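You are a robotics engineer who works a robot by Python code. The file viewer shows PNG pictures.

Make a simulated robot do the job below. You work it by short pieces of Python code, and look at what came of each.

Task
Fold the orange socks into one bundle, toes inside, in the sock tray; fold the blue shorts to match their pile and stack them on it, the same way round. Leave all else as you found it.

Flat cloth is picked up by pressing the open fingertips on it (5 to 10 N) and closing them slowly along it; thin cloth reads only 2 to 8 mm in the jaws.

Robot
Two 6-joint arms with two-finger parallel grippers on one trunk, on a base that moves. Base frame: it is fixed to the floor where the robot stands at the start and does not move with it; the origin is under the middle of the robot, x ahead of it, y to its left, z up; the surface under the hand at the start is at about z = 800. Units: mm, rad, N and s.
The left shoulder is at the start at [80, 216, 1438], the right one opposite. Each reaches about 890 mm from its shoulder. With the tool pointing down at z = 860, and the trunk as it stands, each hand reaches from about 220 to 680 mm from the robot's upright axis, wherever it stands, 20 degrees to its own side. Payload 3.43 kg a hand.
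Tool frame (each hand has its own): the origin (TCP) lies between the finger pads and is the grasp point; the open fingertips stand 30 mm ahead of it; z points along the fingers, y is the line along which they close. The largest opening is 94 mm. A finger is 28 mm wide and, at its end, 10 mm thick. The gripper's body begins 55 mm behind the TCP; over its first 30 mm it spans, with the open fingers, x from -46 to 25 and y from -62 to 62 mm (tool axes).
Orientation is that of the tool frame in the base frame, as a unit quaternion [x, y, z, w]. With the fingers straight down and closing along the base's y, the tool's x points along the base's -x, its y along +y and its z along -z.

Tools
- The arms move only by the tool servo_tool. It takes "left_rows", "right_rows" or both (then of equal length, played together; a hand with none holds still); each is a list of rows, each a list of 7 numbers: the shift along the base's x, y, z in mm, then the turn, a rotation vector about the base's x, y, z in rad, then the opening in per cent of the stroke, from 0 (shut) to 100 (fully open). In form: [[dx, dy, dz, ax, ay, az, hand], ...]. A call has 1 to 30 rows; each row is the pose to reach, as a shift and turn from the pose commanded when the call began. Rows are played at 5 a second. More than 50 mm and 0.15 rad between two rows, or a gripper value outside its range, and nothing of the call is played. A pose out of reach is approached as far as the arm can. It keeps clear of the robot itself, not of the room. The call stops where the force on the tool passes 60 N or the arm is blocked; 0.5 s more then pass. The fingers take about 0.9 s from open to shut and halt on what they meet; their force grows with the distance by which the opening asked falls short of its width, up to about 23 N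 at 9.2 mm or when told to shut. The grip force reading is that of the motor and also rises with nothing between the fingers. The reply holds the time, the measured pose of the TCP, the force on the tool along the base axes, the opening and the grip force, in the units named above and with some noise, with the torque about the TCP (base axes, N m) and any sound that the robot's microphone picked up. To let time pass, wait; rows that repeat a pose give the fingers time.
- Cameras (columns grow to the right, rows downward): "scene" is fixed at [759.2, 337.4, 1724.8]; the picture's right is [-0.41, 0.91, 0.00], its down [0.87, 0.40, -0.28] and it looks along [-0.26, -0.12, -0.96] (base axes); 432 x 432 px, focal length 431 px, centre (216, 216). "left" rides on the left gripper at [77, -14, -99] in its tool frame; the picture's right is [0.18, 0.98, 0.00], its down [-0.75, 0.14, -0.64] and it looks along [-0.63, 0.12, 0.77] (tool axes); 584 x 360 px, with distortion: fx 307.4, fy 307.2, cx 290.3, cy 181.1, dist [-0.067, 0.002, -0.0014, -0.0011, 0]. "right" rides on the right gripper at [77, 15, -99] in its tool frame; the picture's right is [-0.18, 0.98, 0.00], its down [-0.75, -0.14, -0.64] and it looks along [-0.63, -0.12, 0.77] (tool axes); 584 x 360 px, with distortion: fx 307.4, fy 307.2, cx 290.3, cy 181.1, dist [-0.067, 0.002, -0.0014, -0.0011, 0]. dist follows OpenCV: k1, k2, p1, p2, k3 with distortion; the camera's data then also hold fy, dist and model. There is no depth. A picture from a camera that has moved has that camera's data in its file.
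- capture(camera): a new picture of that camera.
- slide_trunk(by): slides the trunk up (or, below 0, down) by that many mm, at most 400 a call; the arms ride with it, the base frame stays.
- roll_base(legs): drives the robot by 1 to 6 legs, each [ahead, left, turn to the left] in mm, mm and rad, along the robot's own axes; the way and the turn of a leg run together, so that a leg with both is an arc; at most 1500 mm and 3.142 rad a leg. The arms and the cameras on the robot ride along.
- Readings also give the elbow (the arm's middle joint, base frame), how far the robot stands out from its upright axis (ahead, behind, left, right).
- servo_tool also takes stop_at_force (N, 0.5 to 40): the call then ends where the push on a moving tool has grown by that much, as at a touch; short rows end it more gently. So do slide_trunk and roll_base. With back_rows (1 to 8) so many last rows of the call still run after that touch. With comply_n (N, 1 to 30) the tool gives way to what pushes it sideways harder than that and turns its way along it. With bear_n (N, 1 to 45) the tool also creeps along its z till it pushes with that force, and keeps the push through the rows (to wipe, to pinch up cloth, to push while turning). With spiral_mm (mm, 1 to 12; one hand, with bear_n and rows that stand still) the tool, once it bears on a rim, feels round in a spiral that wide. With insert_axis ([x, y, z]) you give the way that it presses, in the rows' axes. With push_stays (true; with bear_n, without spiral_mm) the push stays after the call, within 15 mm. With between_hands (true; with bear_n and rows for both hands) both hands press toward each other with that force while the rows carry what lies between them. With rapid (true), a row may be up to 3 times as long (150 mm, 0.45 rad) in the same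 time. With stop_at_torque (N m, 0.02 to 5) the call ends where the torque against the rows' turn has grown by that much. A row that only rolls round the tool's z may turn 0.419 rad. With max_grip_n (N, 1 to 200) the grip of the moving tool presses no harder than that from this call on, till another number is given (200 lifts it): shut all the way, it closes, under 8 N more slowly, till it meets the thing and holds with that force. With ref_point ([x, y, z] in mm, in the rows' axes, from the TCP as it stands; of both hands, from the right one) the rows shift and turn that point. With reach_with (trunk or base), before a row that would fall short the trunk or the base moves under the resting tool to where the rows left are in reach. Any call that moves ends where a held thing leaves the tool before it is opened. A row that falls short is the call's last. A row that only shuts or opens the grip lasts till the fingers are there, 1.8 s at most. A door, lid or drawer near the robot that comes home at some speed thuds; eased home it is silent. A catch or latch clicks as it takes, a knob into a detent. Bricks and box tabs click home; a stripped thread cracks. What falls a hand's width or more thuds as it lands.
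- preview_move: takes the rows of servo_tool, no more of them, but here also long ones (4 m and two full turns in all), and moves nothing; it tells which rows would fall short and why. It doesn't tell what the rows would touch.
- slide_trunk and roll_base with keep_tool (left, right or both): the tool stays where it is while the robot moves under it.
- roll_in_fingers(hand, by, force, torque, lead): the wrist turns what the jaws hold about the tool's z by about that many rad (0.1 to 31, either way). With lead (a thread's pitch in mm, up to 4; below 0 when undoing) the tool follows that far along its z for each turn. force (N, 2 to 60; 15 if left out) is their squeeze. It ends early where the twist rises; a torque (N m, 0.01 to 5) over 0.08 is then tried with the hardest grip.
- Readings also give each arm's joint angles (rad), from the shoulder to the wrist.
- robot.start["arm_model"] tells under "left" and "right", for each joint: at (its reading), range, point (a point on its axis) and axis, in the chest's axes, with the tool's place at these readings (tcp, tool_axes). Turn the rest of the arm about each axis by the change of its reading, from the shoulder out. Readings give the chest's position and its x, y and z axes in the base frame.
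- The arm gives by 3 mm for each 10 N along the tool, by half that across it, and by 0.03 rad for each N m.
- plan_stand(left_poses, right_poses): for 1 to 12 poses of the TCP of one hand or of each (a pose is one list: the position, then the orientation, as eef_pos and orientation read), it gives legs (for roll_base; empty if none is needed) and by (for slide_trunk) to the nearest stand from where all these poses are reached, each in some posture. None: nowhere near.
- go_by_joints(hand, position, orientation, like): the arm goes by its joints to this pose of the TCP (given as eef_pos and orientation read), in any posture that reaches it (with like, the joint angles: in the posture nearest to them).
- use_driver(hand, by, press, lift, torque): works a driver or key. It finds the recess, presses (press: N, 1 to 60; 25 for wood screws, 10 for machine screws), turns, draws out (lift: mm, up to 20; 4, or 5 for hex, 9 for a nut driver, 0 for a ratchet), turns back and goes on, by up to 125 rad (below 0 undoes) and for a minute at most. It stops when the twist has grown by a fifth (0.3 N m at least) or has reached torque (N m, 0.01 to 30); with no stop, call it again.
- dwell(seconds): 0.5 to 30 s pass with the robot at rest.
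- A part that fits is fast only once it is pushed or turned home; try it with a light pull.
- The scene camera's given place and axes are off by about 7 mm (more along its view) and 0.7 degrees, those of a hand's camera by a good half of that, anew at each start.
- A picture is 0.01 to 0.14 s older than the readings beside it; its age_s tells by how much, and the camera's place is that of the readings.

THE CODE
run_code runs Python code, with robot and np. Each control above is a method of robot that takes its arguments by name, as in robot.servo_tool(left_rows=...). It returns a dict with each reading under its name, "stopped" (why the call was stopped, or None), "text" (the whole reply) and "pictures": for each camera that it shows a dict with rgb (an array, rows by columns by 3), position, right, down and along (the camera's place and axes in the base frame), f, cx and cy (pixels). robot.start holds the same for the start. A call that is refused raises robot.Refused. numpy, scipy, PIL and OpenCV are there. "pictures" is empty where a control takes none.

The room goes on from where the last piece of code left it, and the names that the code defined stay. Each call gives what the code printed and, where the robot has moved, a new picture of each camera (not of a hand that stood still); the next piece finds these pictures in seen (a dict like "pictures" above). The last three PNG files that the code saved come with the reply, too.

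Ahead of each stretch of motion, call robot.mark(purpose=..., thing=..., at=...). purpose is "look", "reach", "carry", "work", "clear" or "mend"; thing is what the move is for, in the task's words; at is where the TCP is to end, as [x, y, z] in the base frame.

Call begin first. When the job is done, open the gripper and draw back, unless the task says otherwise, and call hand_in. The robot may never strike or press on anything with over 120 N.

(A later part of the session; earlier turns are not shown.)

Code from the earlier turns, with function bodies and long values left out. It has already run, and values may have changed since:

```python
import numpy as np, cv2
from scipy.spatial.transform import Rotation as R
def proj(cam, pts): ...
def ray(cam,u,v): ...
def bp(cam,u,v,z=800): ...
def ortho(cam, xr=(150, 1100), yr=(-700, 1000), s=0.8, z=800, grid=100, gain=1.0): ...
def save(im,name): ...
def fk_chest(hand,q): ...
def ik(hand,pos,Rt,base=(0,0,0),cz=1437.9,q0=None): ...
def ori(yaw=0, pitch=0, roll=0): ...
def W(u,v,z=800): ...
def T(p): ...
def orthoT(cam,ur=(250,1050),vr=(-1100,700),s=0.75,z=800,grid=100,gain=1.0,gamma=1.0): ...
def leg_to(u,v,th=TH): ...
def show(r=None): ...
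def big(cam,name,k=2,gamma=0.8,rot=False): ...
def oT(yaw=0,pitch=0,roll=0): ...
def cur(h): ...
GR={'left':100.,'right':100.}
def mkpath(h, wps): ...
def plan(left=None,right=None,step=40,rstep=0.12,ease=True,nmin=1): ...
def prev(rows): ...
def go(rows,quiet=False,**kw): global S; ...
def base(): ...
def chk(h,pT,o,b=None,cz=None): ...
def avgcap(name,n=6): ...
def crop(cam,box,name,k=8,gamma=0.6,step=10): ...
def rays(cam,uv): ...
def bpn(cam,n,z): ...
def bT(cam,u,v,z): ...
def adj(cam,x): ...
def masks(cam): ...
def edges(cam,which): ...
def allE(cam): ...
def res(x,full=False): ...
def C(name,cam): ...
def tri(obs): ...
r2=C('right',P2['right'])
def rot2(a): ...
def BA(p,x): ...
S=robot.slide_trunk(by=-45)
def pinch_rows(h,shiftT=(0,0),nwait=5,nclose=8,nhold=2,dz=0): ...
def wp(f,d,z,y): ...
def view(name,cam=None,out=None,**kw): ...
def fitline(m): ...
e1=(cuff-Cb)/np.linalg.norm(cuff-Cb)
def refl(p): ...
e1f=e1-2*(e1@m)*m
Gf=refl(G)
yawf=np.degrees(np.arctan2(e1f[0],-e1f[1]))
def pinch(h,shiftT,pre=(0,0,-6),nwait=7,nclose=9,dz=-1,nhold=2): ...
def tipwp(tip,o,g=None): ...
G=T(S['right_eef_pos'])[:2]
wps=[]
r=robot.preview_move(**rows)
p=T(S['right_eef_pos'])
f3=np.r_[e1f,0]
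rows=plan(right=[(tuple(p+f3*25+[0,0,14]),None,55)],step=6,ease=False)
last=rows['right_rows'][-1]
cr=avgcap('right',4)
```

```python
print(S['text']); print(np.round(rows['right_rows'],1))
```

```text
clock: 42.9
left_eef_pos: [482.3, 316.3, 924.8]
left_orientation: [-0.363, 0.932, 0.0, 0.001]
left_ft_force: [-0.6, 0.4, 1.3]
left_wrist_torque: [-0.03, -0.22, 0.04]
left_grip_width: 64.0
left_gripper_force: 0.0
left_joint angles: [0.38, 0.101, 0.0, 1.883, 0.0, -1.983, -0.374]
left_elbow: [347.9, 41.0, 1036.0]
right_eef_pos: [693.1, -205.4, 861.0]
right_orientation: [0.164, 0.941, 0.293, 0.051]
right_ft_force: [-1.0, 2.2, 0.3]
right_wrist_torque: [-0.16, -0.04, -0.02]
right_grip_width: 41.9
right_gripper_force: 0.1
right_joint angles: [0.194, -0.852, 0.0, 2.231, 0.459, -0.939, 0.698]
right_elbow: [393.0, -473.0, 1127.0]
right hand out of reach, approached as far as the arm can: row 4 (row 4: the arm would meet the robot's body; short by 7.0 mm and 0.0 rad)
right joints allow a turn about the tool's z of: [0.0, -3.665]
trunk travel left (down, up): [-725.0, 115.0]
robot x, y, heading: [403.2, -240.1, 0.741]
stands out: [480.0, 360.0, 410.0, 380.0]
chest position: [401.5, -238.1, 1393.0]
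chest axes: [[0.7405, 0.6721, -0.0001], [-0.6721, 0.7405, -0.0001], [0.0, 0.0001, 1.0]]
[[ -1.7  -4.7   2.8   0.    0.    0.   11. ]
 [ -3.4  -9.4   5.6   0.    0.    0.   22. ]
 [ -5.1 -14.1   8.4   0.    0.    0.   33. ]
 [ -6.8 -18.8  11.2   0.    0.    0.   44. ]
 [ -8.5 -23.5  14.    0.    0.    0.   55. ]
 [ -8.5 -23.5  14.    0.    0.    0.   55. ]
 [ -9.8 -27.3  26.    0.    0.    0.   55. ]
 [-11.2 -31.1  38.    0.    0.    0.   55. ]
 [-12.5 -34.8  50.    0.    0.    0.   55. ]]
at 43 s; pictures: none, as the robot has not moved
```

```python
p=T(S['right_eef_pos']); o=R.from_quat(S['right_orientation']); tip=p+30*T(o.apply([0,0,1])); print(tip)
t1=tip+f3*24+[0,0,4]; t2=tip+f3*26+[0,0,30]
rows=plan(right=[tipwp(t1,oT(yawf,0,12),100),tipwp(t2,oT(yawf+4,0,6),100)],step=10,rstep=0.09)
r=robot.preview_move(**rows); print(len(rows['right_rows']),r['text'])
if 'every row' in r['text']:
    go(rows)
    cr=avgcap('right',4); big(cr,'a.png',k=2.3,gamma=0.6)
    view('scene',out='b.png',ur=(300,650),vr=(-700,-380),s=3,z=815);
```

```text
[ 390.51180097 -609.72506684  836.30261474]
9 every row is in reach
left T [569.8 -89.7 924.8] ypr [ 0.4  0.1 -0. ] F [-0.7, 0.5, 1.2] w 64.0 gf 0.0 q [0.38, 0.101, 0.0, 1.883, 0.0, -1.983, -0.374]
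right T [ 364.8 -623.3  896.2] ypr [-58.1  -0.2   6.2] F [-0.6, 0.8, -0.7] w 94.1 gf 0.0 q [-0.199, -0.644, 0.0, 2.389, 0.042, -1.646, 1.218]
base [ 137.4 -448.7] 0.26 chest z 1393.0 t 45.3 stopped None
at 45 s; pictures: scene, right, a.png, b.png
```

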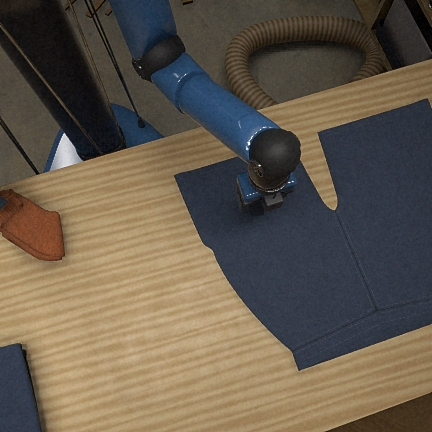

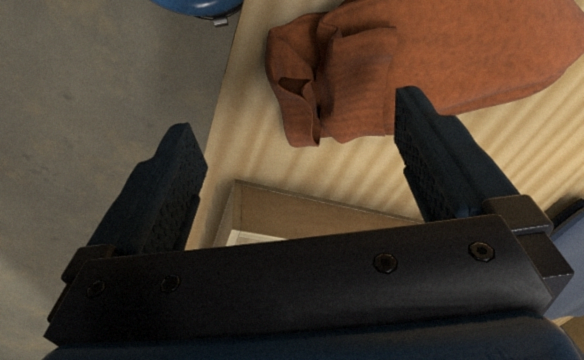

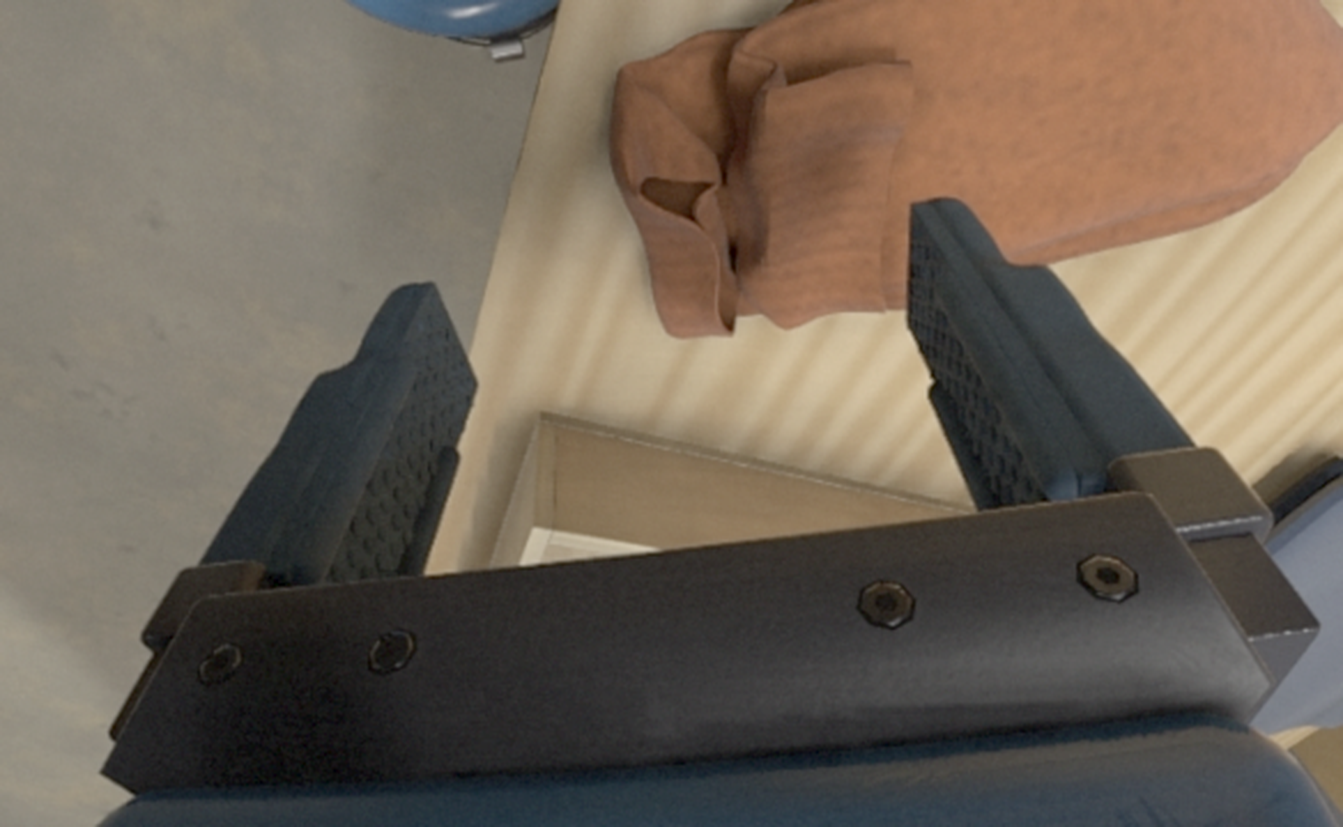

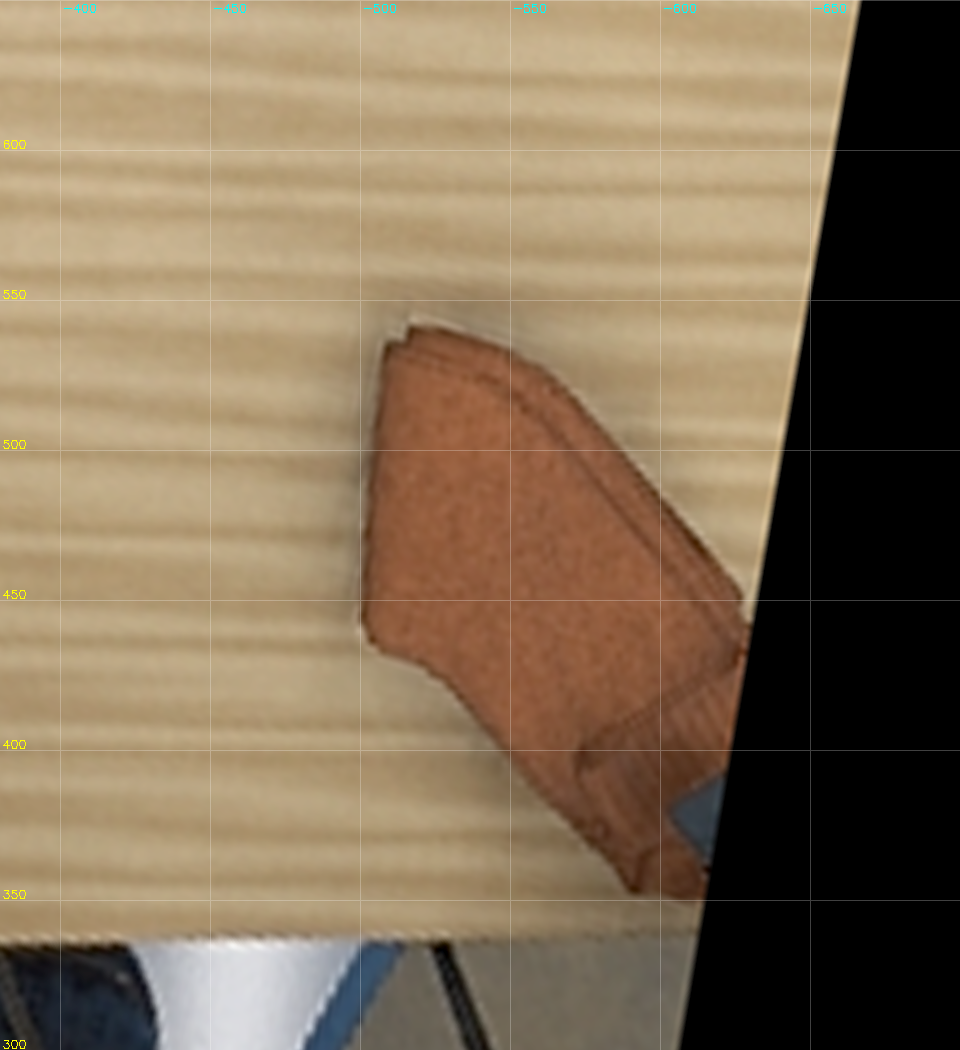

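```python
P4={k:avgcap(k,10) for k in ['scene','right']}
crop(P4['right'],(240,0,440,170),'a.png',k=7,gamma=0.7)
crop(P4['scene'],(0,180,80,270),'b.png',k=12,gamma=0.6,step=5)
view('right',P4['right'],out='c.png',ur=(300,560),vr=(-720,-480),s=4,z=815,grid=20);
```

```text
at 45 s; pictures: a.png, b.png, c.png
```

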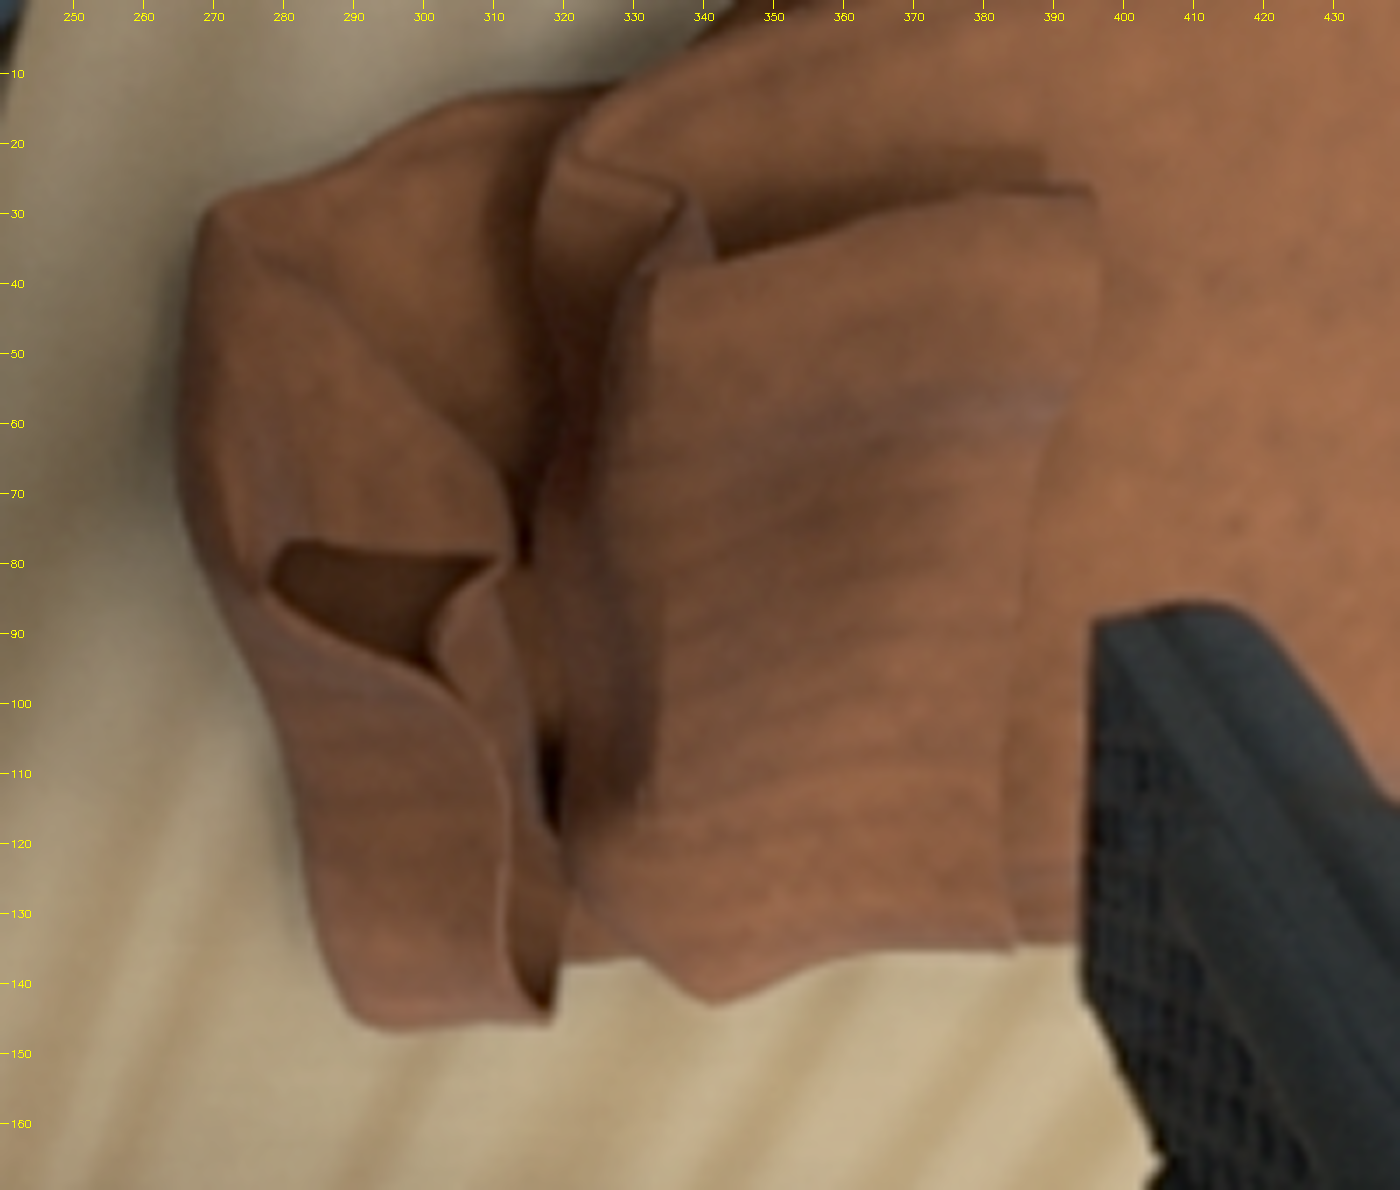

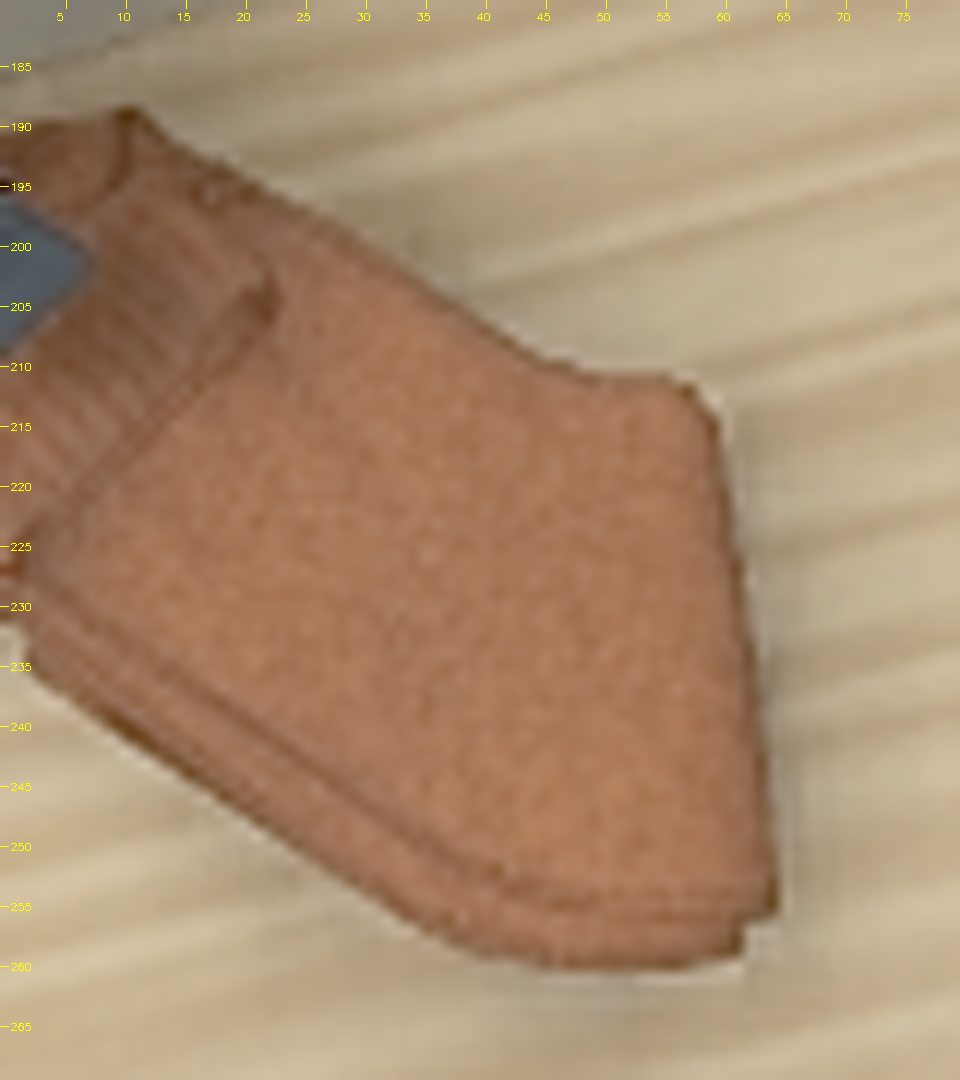

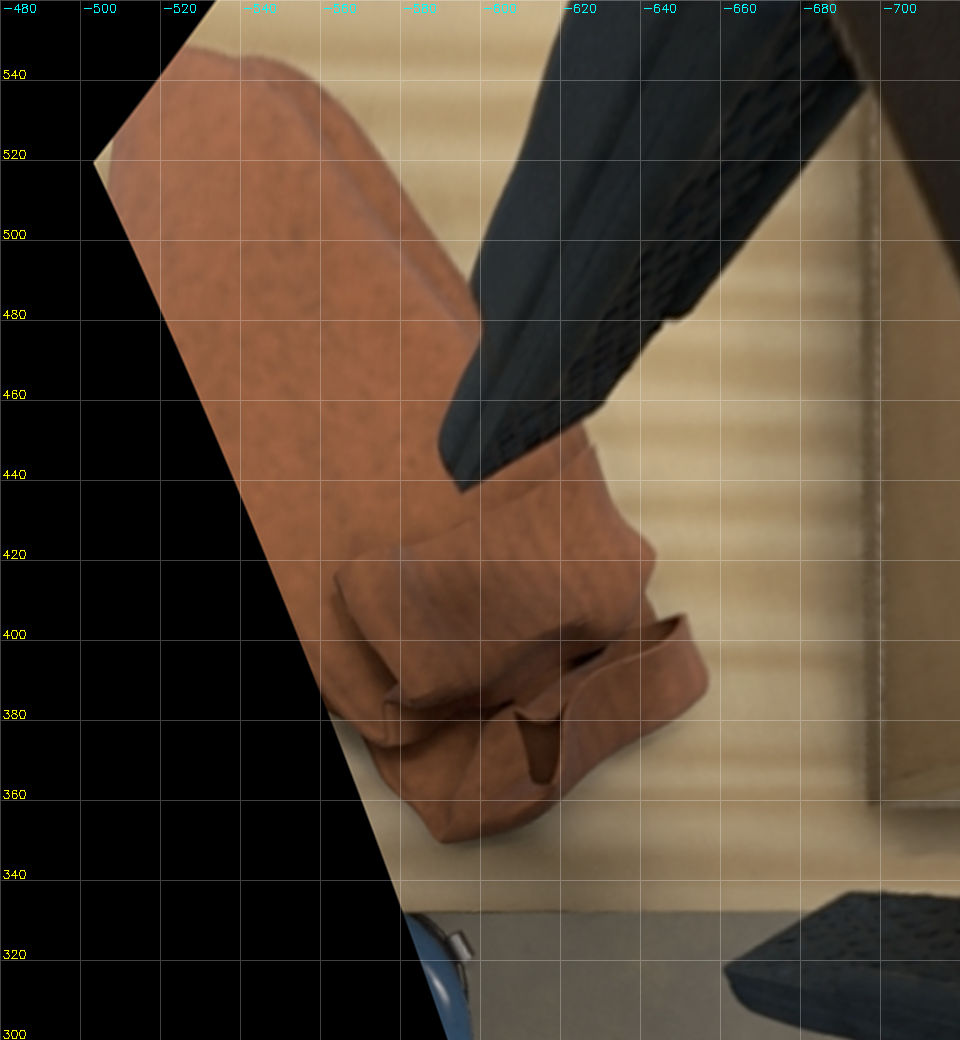

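```python
r4=C('right',P4['right']); s4=C('scene',P4['scene'])
print(tri([(r4,(395.5,27)),(s4,(22,202.3))]),tri([(r4,(384,135)),(s4,(1.5,224))]),tri([(r4,(322,20)),(s4,(10.5,188.7))]))
for z in (815,825,835): print(z,bT(r4,386,85,z),bT(r4,328,80,z),bT(r4,268,70,z),bT(r4,310,110,z))
for ro in (-15,-25):
  for tip in [(430,-590,818),(350,-635,835),(330,-645,815)]:
    o=oT(-62,0,ro); tcp=np.array(tip)-T(o.apply([0,30,30])); print(ro,tcp.round(),chk('right',tcp,o))
```

```text
(array([ 403.6, -562.4,  842.1]), [0.2, 0.2]) (array([ 434.8, -617.7,  834.9]), [2.1, 2.1]) (array([ 368.1, -574.8,  848.2]), [3.4, 3.4])
815 [ 429.6 -595.5  815. ] [ 392.7 -605.3  815. ] [ 356.  -611.7  815. ] [ 390.1 -627.5  815. ]
825 [ 424.1 -593.3  825. ] [ 389.3 -602.5  825. ] [ 354.6 -608.5  825. ] [ 386.8 -623.4  825. ]
835 [ 418.6 -591.   835. ] [ 385.9 -599.7  835. ] [ 353.2 -605.4  835. ] [ 383.5 -619.4  835. ]
-15 [ 411. -600.  855.] (array([-0.35, -0.28,  0.  ,  2.02, -0.04, -2.  ,  1.43]), np.float64(0.0))
-15 [ 331. -645.  872.] (array([-0.26, -0.54,  0.  ,  2.25, -0.06, -1.96,  1.33]), np.float64(0.0))
-15 [ 311. -655.  852.] (array([-0.23, -0.6 ,  0.  ,  2.21, -0.07, -1.87,  1.31]), np.float64(0.0))
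-25 [ 417. -597.  858.] (array([-0.36, -0.22,  0.  ,  1.88, -0.06, -2.01,  1.43]), np.float64(37.8))
-25 [ 337. -642.  875.] (array([-0.29, -0.49,  0.  ,  2.14, -0.09, -2.01,  1.35]), np.float64(32.2))
-25 [ 317. -652.  855.] (array([-0.28, -0.51,  0.  ,  2.12, -0.09, -2.01,  1.34]), np.float64(13.0))
at 45 s; pictures: none, as the robot has not moved
```

```python
def fwp(tip,o,half,g=None):   # pose for the +y finger's inner tip edge at 'tip'
    return (tuple(np.array(tip,float)-T(o.apply([0,half,30]))),o,g)
o=oT(-62,0,-10); ed=np.array([418,-592.]); fw=np.array([-0.883,-0.469])
wps=[fwp((*(ed-fw*12),850),oT(-62,0,-4),47)]+[fwp((*(ed+fw*d),z),o,47) for d,z in [(-12,826),(4,826),(22,832),(42,836),(62,828),(80,818),(100,813),(108,830)]]
rows=plan(right=wps,step=11)
r=robot.preview_move(**rows); print(len(rows['right_rows']),r['text'])
if 'every row' in r['text']:
    robot.mark(purpose='mend',thing='curled cuffs of the orange socks',at=W(*wps[-1][0]).round().tolist())
    go(rows)
    cr=avgcap('right',4); big(cr,'a.png',k=2.3,gamma=0.6)
    view('scene',out='b.png',ur=(300,650),vr=(-700,-380),s=3,z=815);
```

```text
19 every row is in reach
left T [569.7 -89.7 924.8] ypr [ 0.4  0.1 -0. ] F [-0.6, 0.6, 1.1] w 64.0 gf 0.0 q [0.38, 0.101, 0.0, 1.883, 0.0, -1.983, -0.374]
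right T [ 286.7 -662.4  867.3] ypr [-62.   -0.2  -9.8] F [-1.3, 0.6, -0.9] w 94.1 gf 0.0 q [-0.152, -0.74, 0.0, 2.33, -0.056, -1.751, 1.229]
base [ 137.5 -448.6] 0.26 chest z 1393.0 t 49.3 stopped None
at 50 s; pictures: scene, right, a.png, b.png
```

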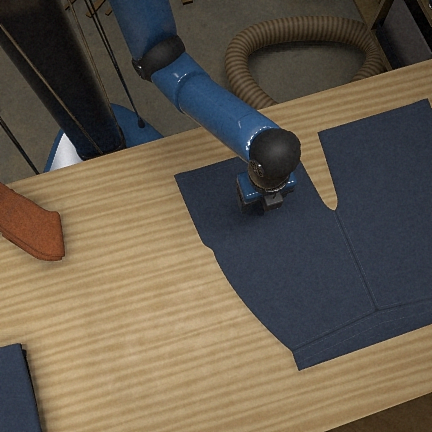

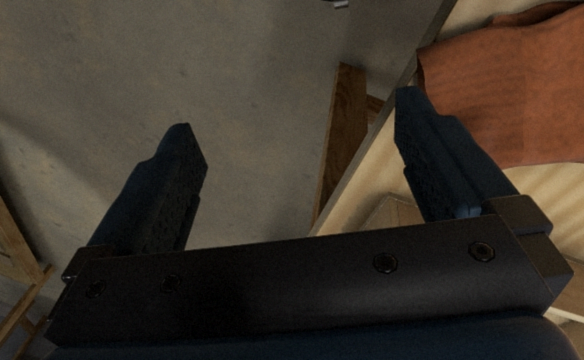

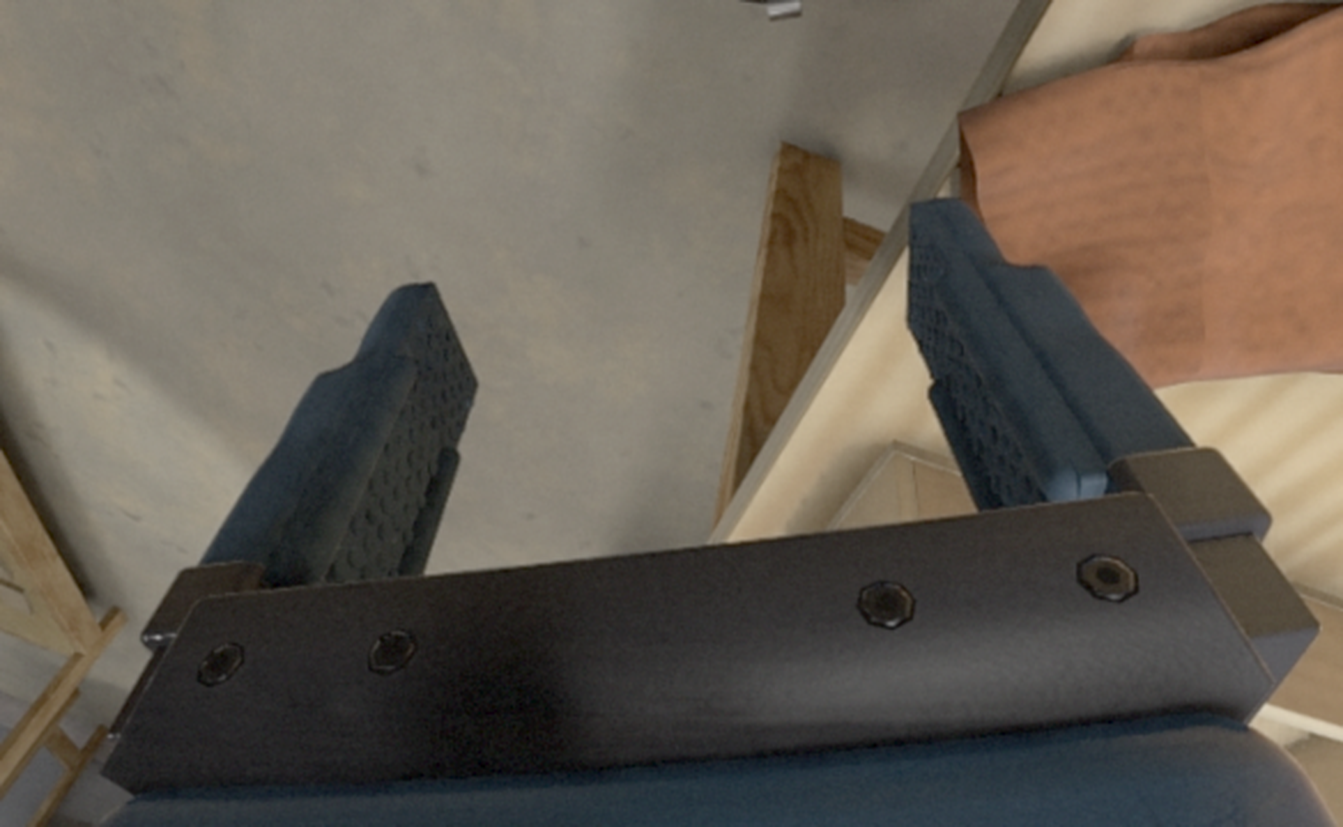

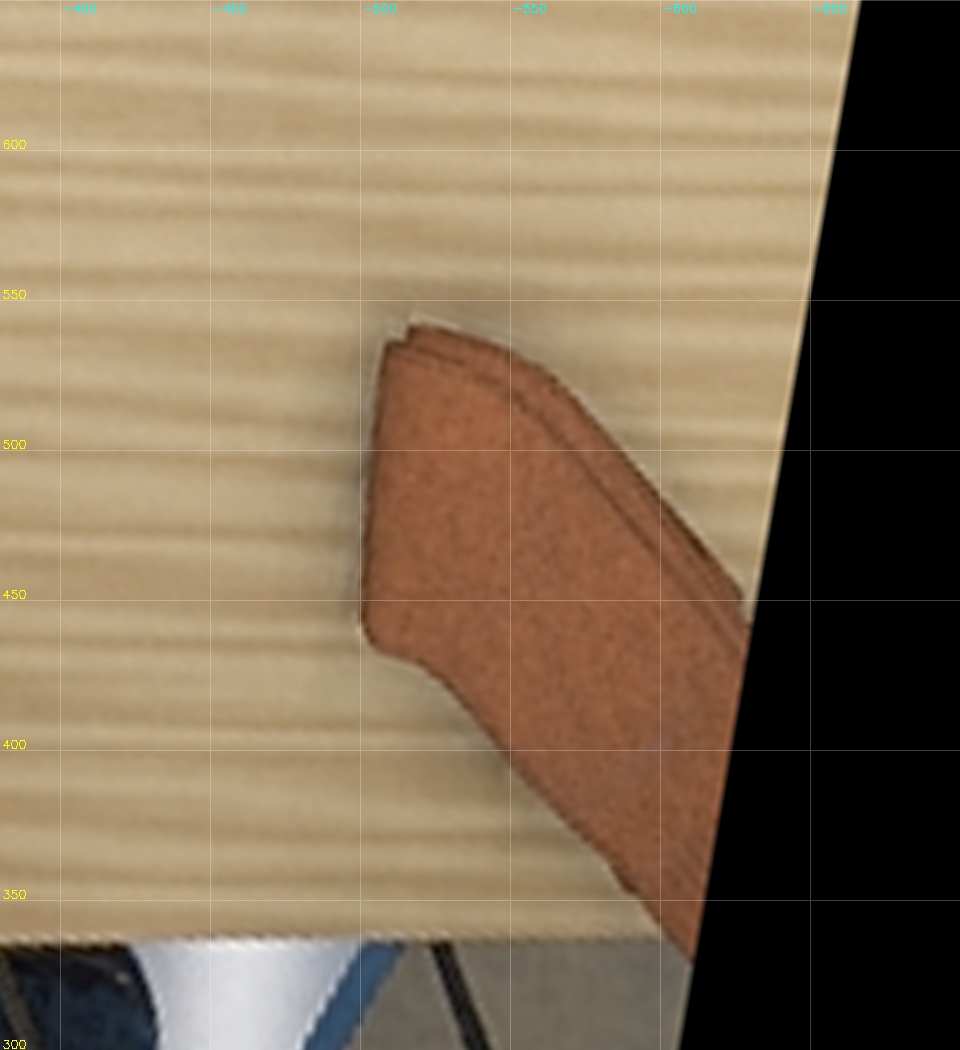

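```python
P5={'right':cr}
ax=np.array([-0.74,-0.673]); g2=np.array([410,-577.])
wps=[((300,-652,885),oT(-60,0,-5),95),((385,-598,890),oT(-50,0,1),80),((*g2,868),oT(-48,0,1.2),79)]
rows=plan(right=wps,step=25)
r=robot.preview_move(**rows); print(len(rows['right_rows']),r['text'])
if 'every row' in r['text']:
    robot.mark(purpose='reach',thing='folded orange socks',at=W(*g2,837).round().tolist())
    go(rows)
    cr=avgcap('right',4); big(cr,'a.png',k=2.3,gamma=0.6)
    view('right',cr,out='b.png',ur=(300,580),vr=(-720,-460),s=3.5,z=820,grid=20);
```

```text
8 every row is in reach
left T [569.7 -89.7 924.9] ypr [ 0.4  0.1 -0. ] F [-0.8, 0.5, 1.1] w 64.0 gf 0.0 q [0.38, 0.101, 0.0, 1.883, 0.0, -1.983, -0.374]
right T [ 410.5 -576.6  868.4] ypr [-48.    0.1   1. ] F [-0.8, 0.8, 0.4] w 74.9 gf 0.1 q [-0.412, -0.412, 0.0, 2.183, 0.003, -1.754, 1.25]
base [ 137.5 -448.6] 0.26 chest z 1393.0 t 51.9 stopped None
at 52 s; pictures: scene, right, a.png, b.png
```

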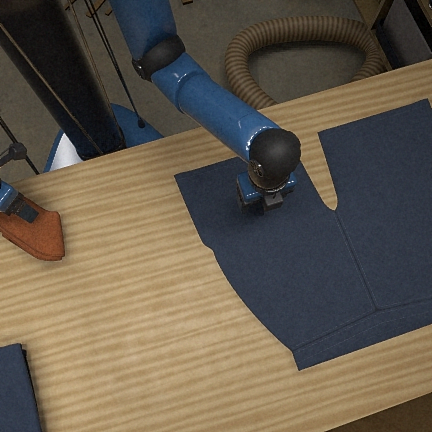

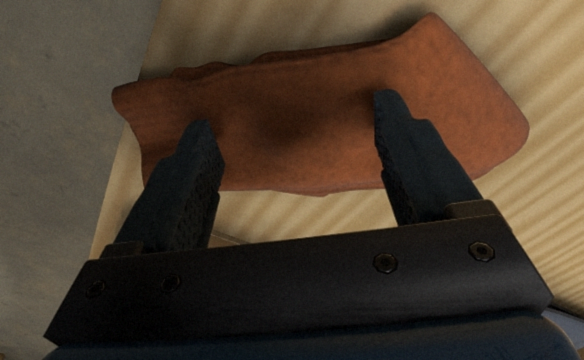

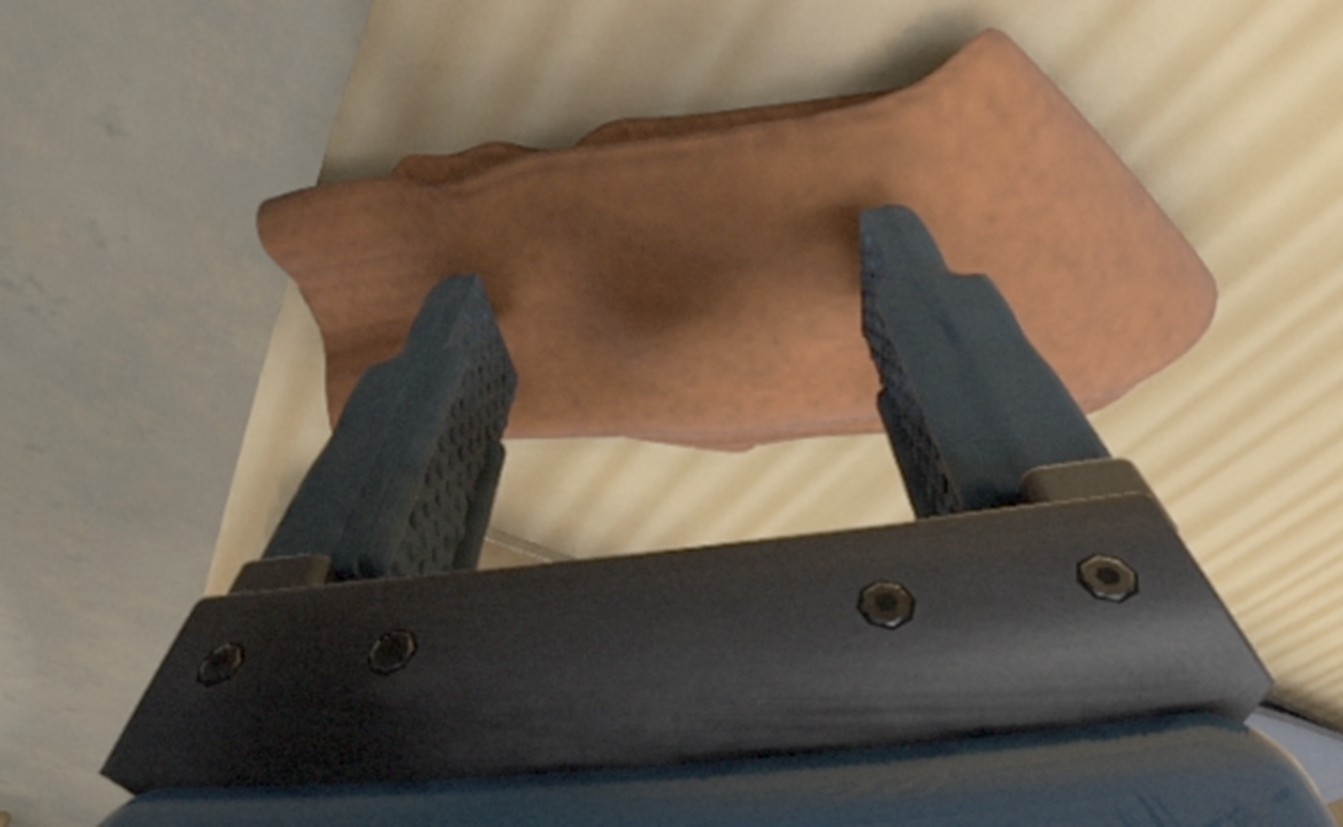

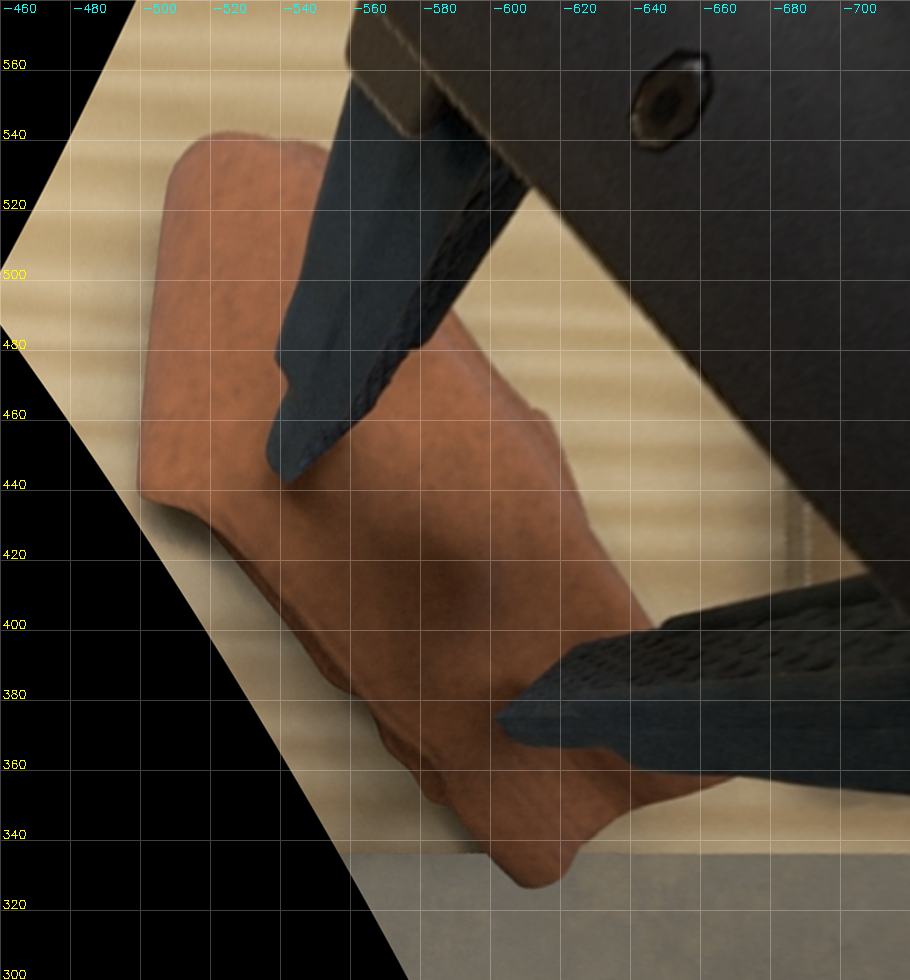

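```python
rows=pinch('right',(0,0),pre=(3.5,-4.5,-24),nwait=8,nclose=9,dz=-1.5)
rows[0]=[*map(float,W(3,-4,-12)),0,0,0,GR['right']]
go(dict(right_rows=rows),bear_n=10)
cr=avgcap('right',4); crop(cr,(140,0,460,230),'a.png',k=4,gamma=0.6);
```

```text
left T [569.5 -89.5 924.9] ypr [ 0.4  0.1 -0. ] F [-0.7, 0.4, 1.3] w 64.0 gf 0.2 q [0.38, 0.101, 0.0, 1.883, 0.0, -1.983, -0.374]
right T [ 414.  -580.7  837.4] ypr [-47.9   0.4   1.4] F [-1.3, 3.0, 8.8] w 12.8 gf 20.9 q [-0.387, -0.415, 0.0, 2.089, 0.002, -1.648, 1.223]
base [ 137.5 -448.6] 0.26 chest z 1393.0 t 57.1 stopped None
at 58 s; pictures: scene, right, a.png
```

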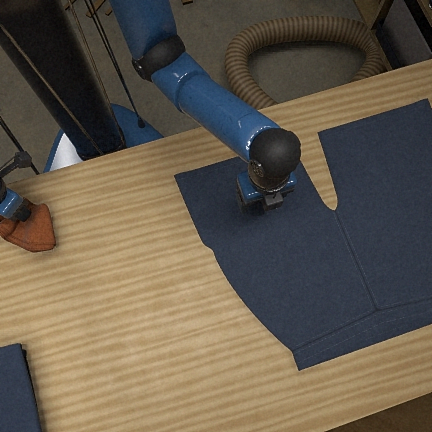

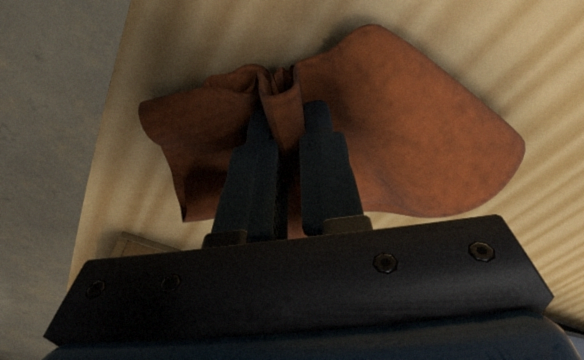

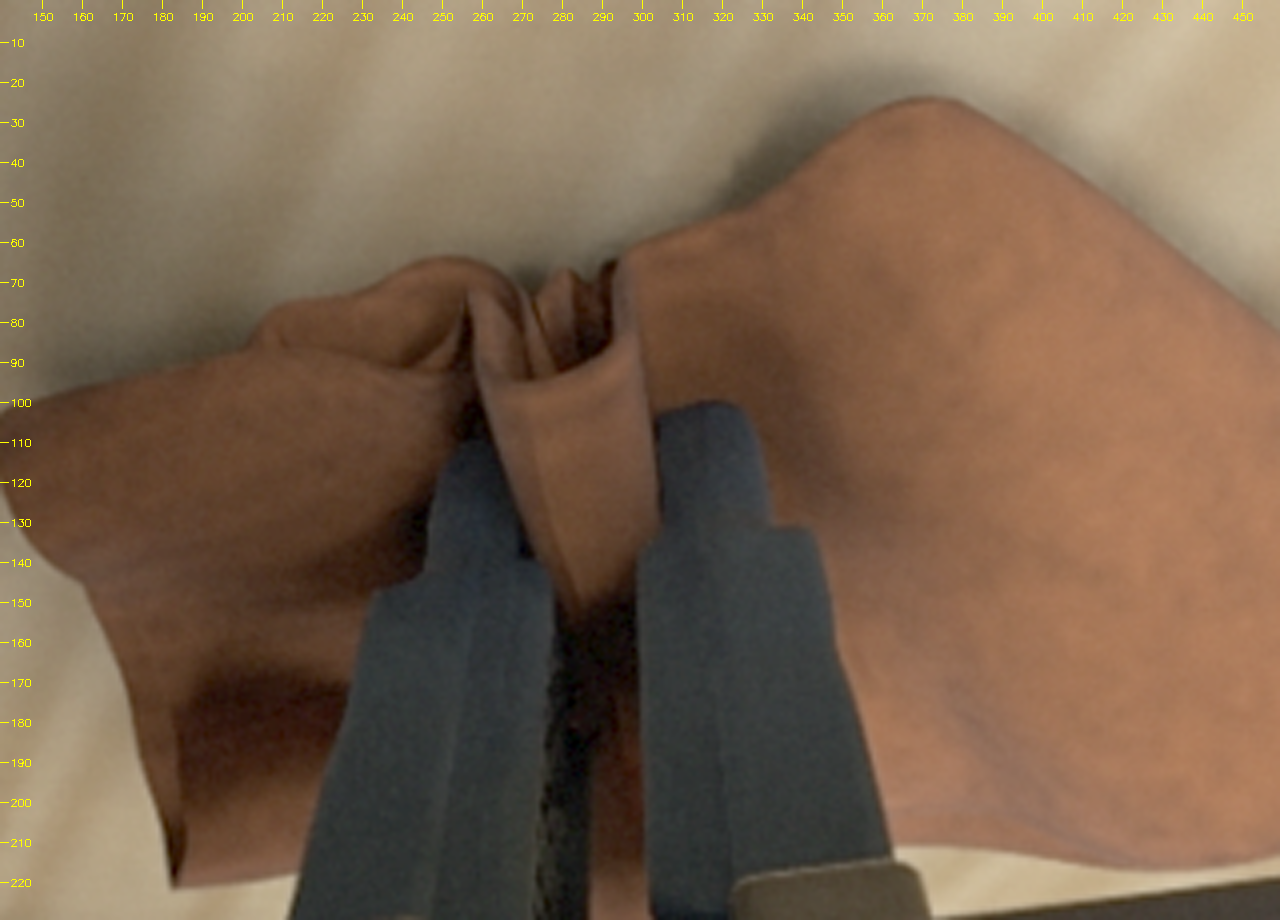

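```python
for pz in [(990,14),(990,18),(1000,20)]:
    print(pz,chk('right',(450,-610,pz[0]),oT(-25,pz[1],0)),chk('right',(470,-860,pz[0]),oT(-5,pz[1],0)))
wps=[((416,-581,880),oT(-46,2,1)),((430,-590,945),oT(-35,10,0)),((455,-625,992),oT(-20,17,0))]
rows=plan(right=wps,step=20)
r=robot.preview_move(**rows); print(len(rows['right_rows']),r['text'])
if 'every row' in r['text']:
    robot.mark(purpose='carry',thing='sock bundle into the sock tray',at=W(477,-810,860).round().tolist())
    go(rows)
    cr=avgcap('right',4); crop(cr,(140,0,460,230),'a.png',k=4,gamma=0.6);
    cs=avgcap('scene',6); crop(cs,(0,150,90,270),'b.png',k=9,gamma=0.6);
```

```text
(990, 14) (array([-0.38, -0.32,  0.  ,  2.5 , -0.2 , -2.  ,  0.72]), np.float64(0.0)) (array([ 0.76, -0.1 ,  0.  ,  2.31,  0.17, -2.01, -0.58]), np.float64(1.0))
(990, 18) (array([-0.43, -0.36,  0.  ,  2.51, -0.26, -1.94,  0.75]), np.float64(0.0)) (array([ 0.79, -0.13,  0.  ,  2.33,  0.22, -1.94, -0.6 ]), np.float64(0.0))
(1000, 20) (array([-0.46, -0.36,  0.  ,  2.54, -0.29, -1.94,  0.76]), np.float64(0.0)) (array([ 0.81, -0.13,  0.  ,  2.36,  0.24, -1.95, -0.6 ]), np.float64(0.0))
10 every row is in reach
left T [569.8 -89.7 924.9] ypr [ 0.4  0.1 -0. ] F [-0.8, 0.6, 1.3] w 64.0 gf 0.1 q [0.38, 0.101, 0.0, 1.883, 0.0, -1.983, -0.374]
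right T [ 454.7 -626.1  987.7] ypr [-20.1  16.8  -0.2] F [-1.6, 0.8, -1.0] w 12.5 gf 20.5 q [-0.304, -0.368, 0.0, 2.517, -0.192, -1.909, 0.571]
base [ 137.4 -448.7] 0.26 chest z 1393.0 t 62.7 stopped None
at 63 s; pictures: scene, right, a.png, b.png
```

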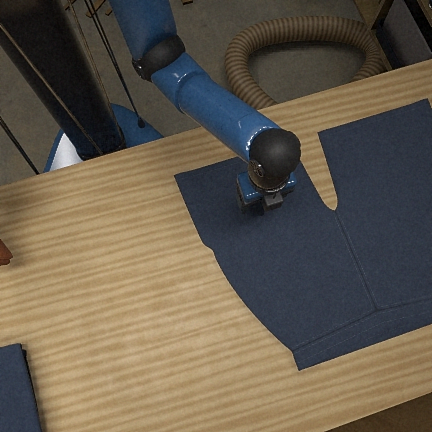

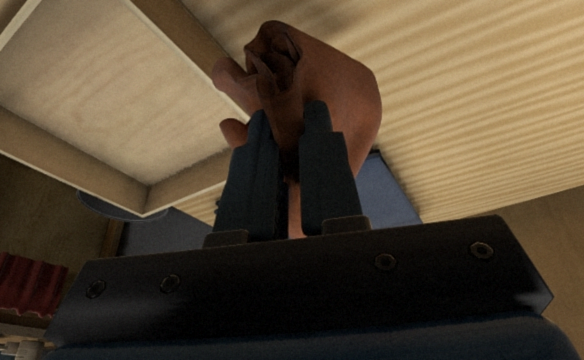

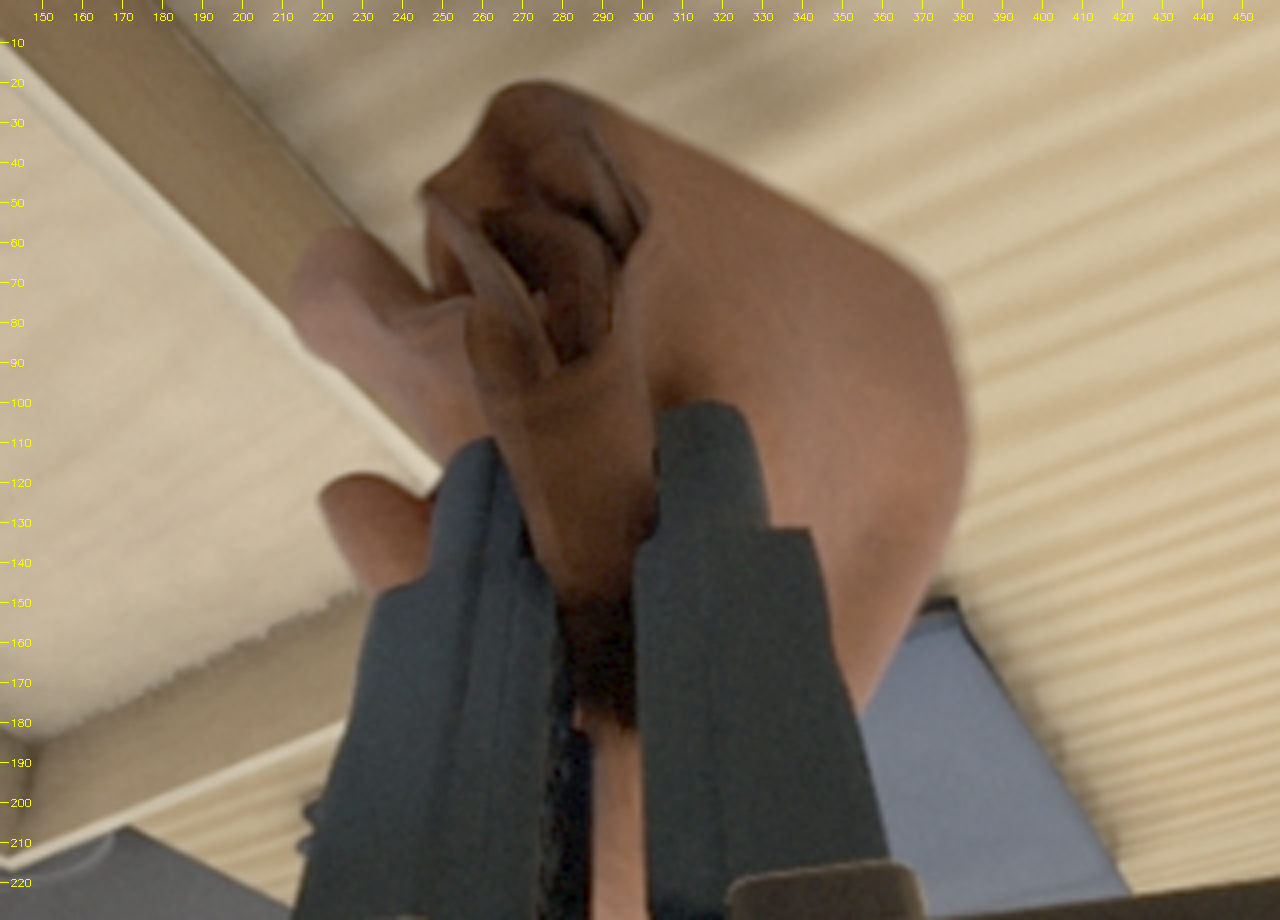

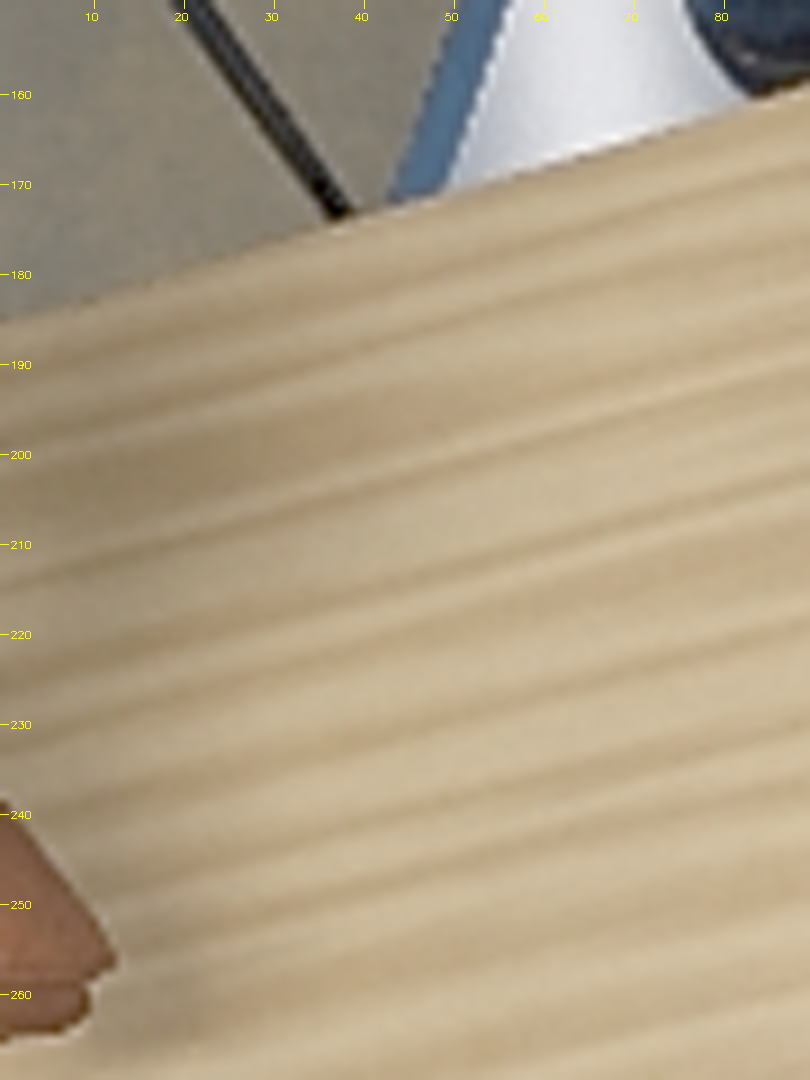

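```python
r5=C('right',cr); s5=C('scene',cs)
p,o=cur('right')
for px in [(372,68),(382,110)]:
    q,e=tri([(r5,px),(s5,(11,258))]); print(q,e,'tool',o.inv().apply(W(*q)-p).round())
print('far-right floor corner',bT(r5,148,186,806),'rim',bT(r5,143,216,853))
print(tri([(r5,(143,216)),(r2,(235,234))]))
big(cr,'a.png',k=2.3,gamma=0.6)
view('right',cr,out='b.png',ur=(300,700),vr=(-1000,-600),s=2.2,z=853,grid=50);
view('right',cr,out='c.png',ur=(300,700),vr=(-1000,-600),s=2.2,z=806,grid=50);
```

```text
[ 523.6 -592.1  869.3] [3.3, 3.3] tool [-16.  56. 128.]
[ 533.9 -587.9  899.3] [4.2, 4.2] tool [-33.  64. 102.]
far-right floor corner [ 596.7 -956.   806. ] rim [ 603.6 -961.2  853. ]
(array([ 588.8, -917. ,  857.7]), [18.0, 18.0])
at 63 s; pictures: a.png, b.png, c.png
```

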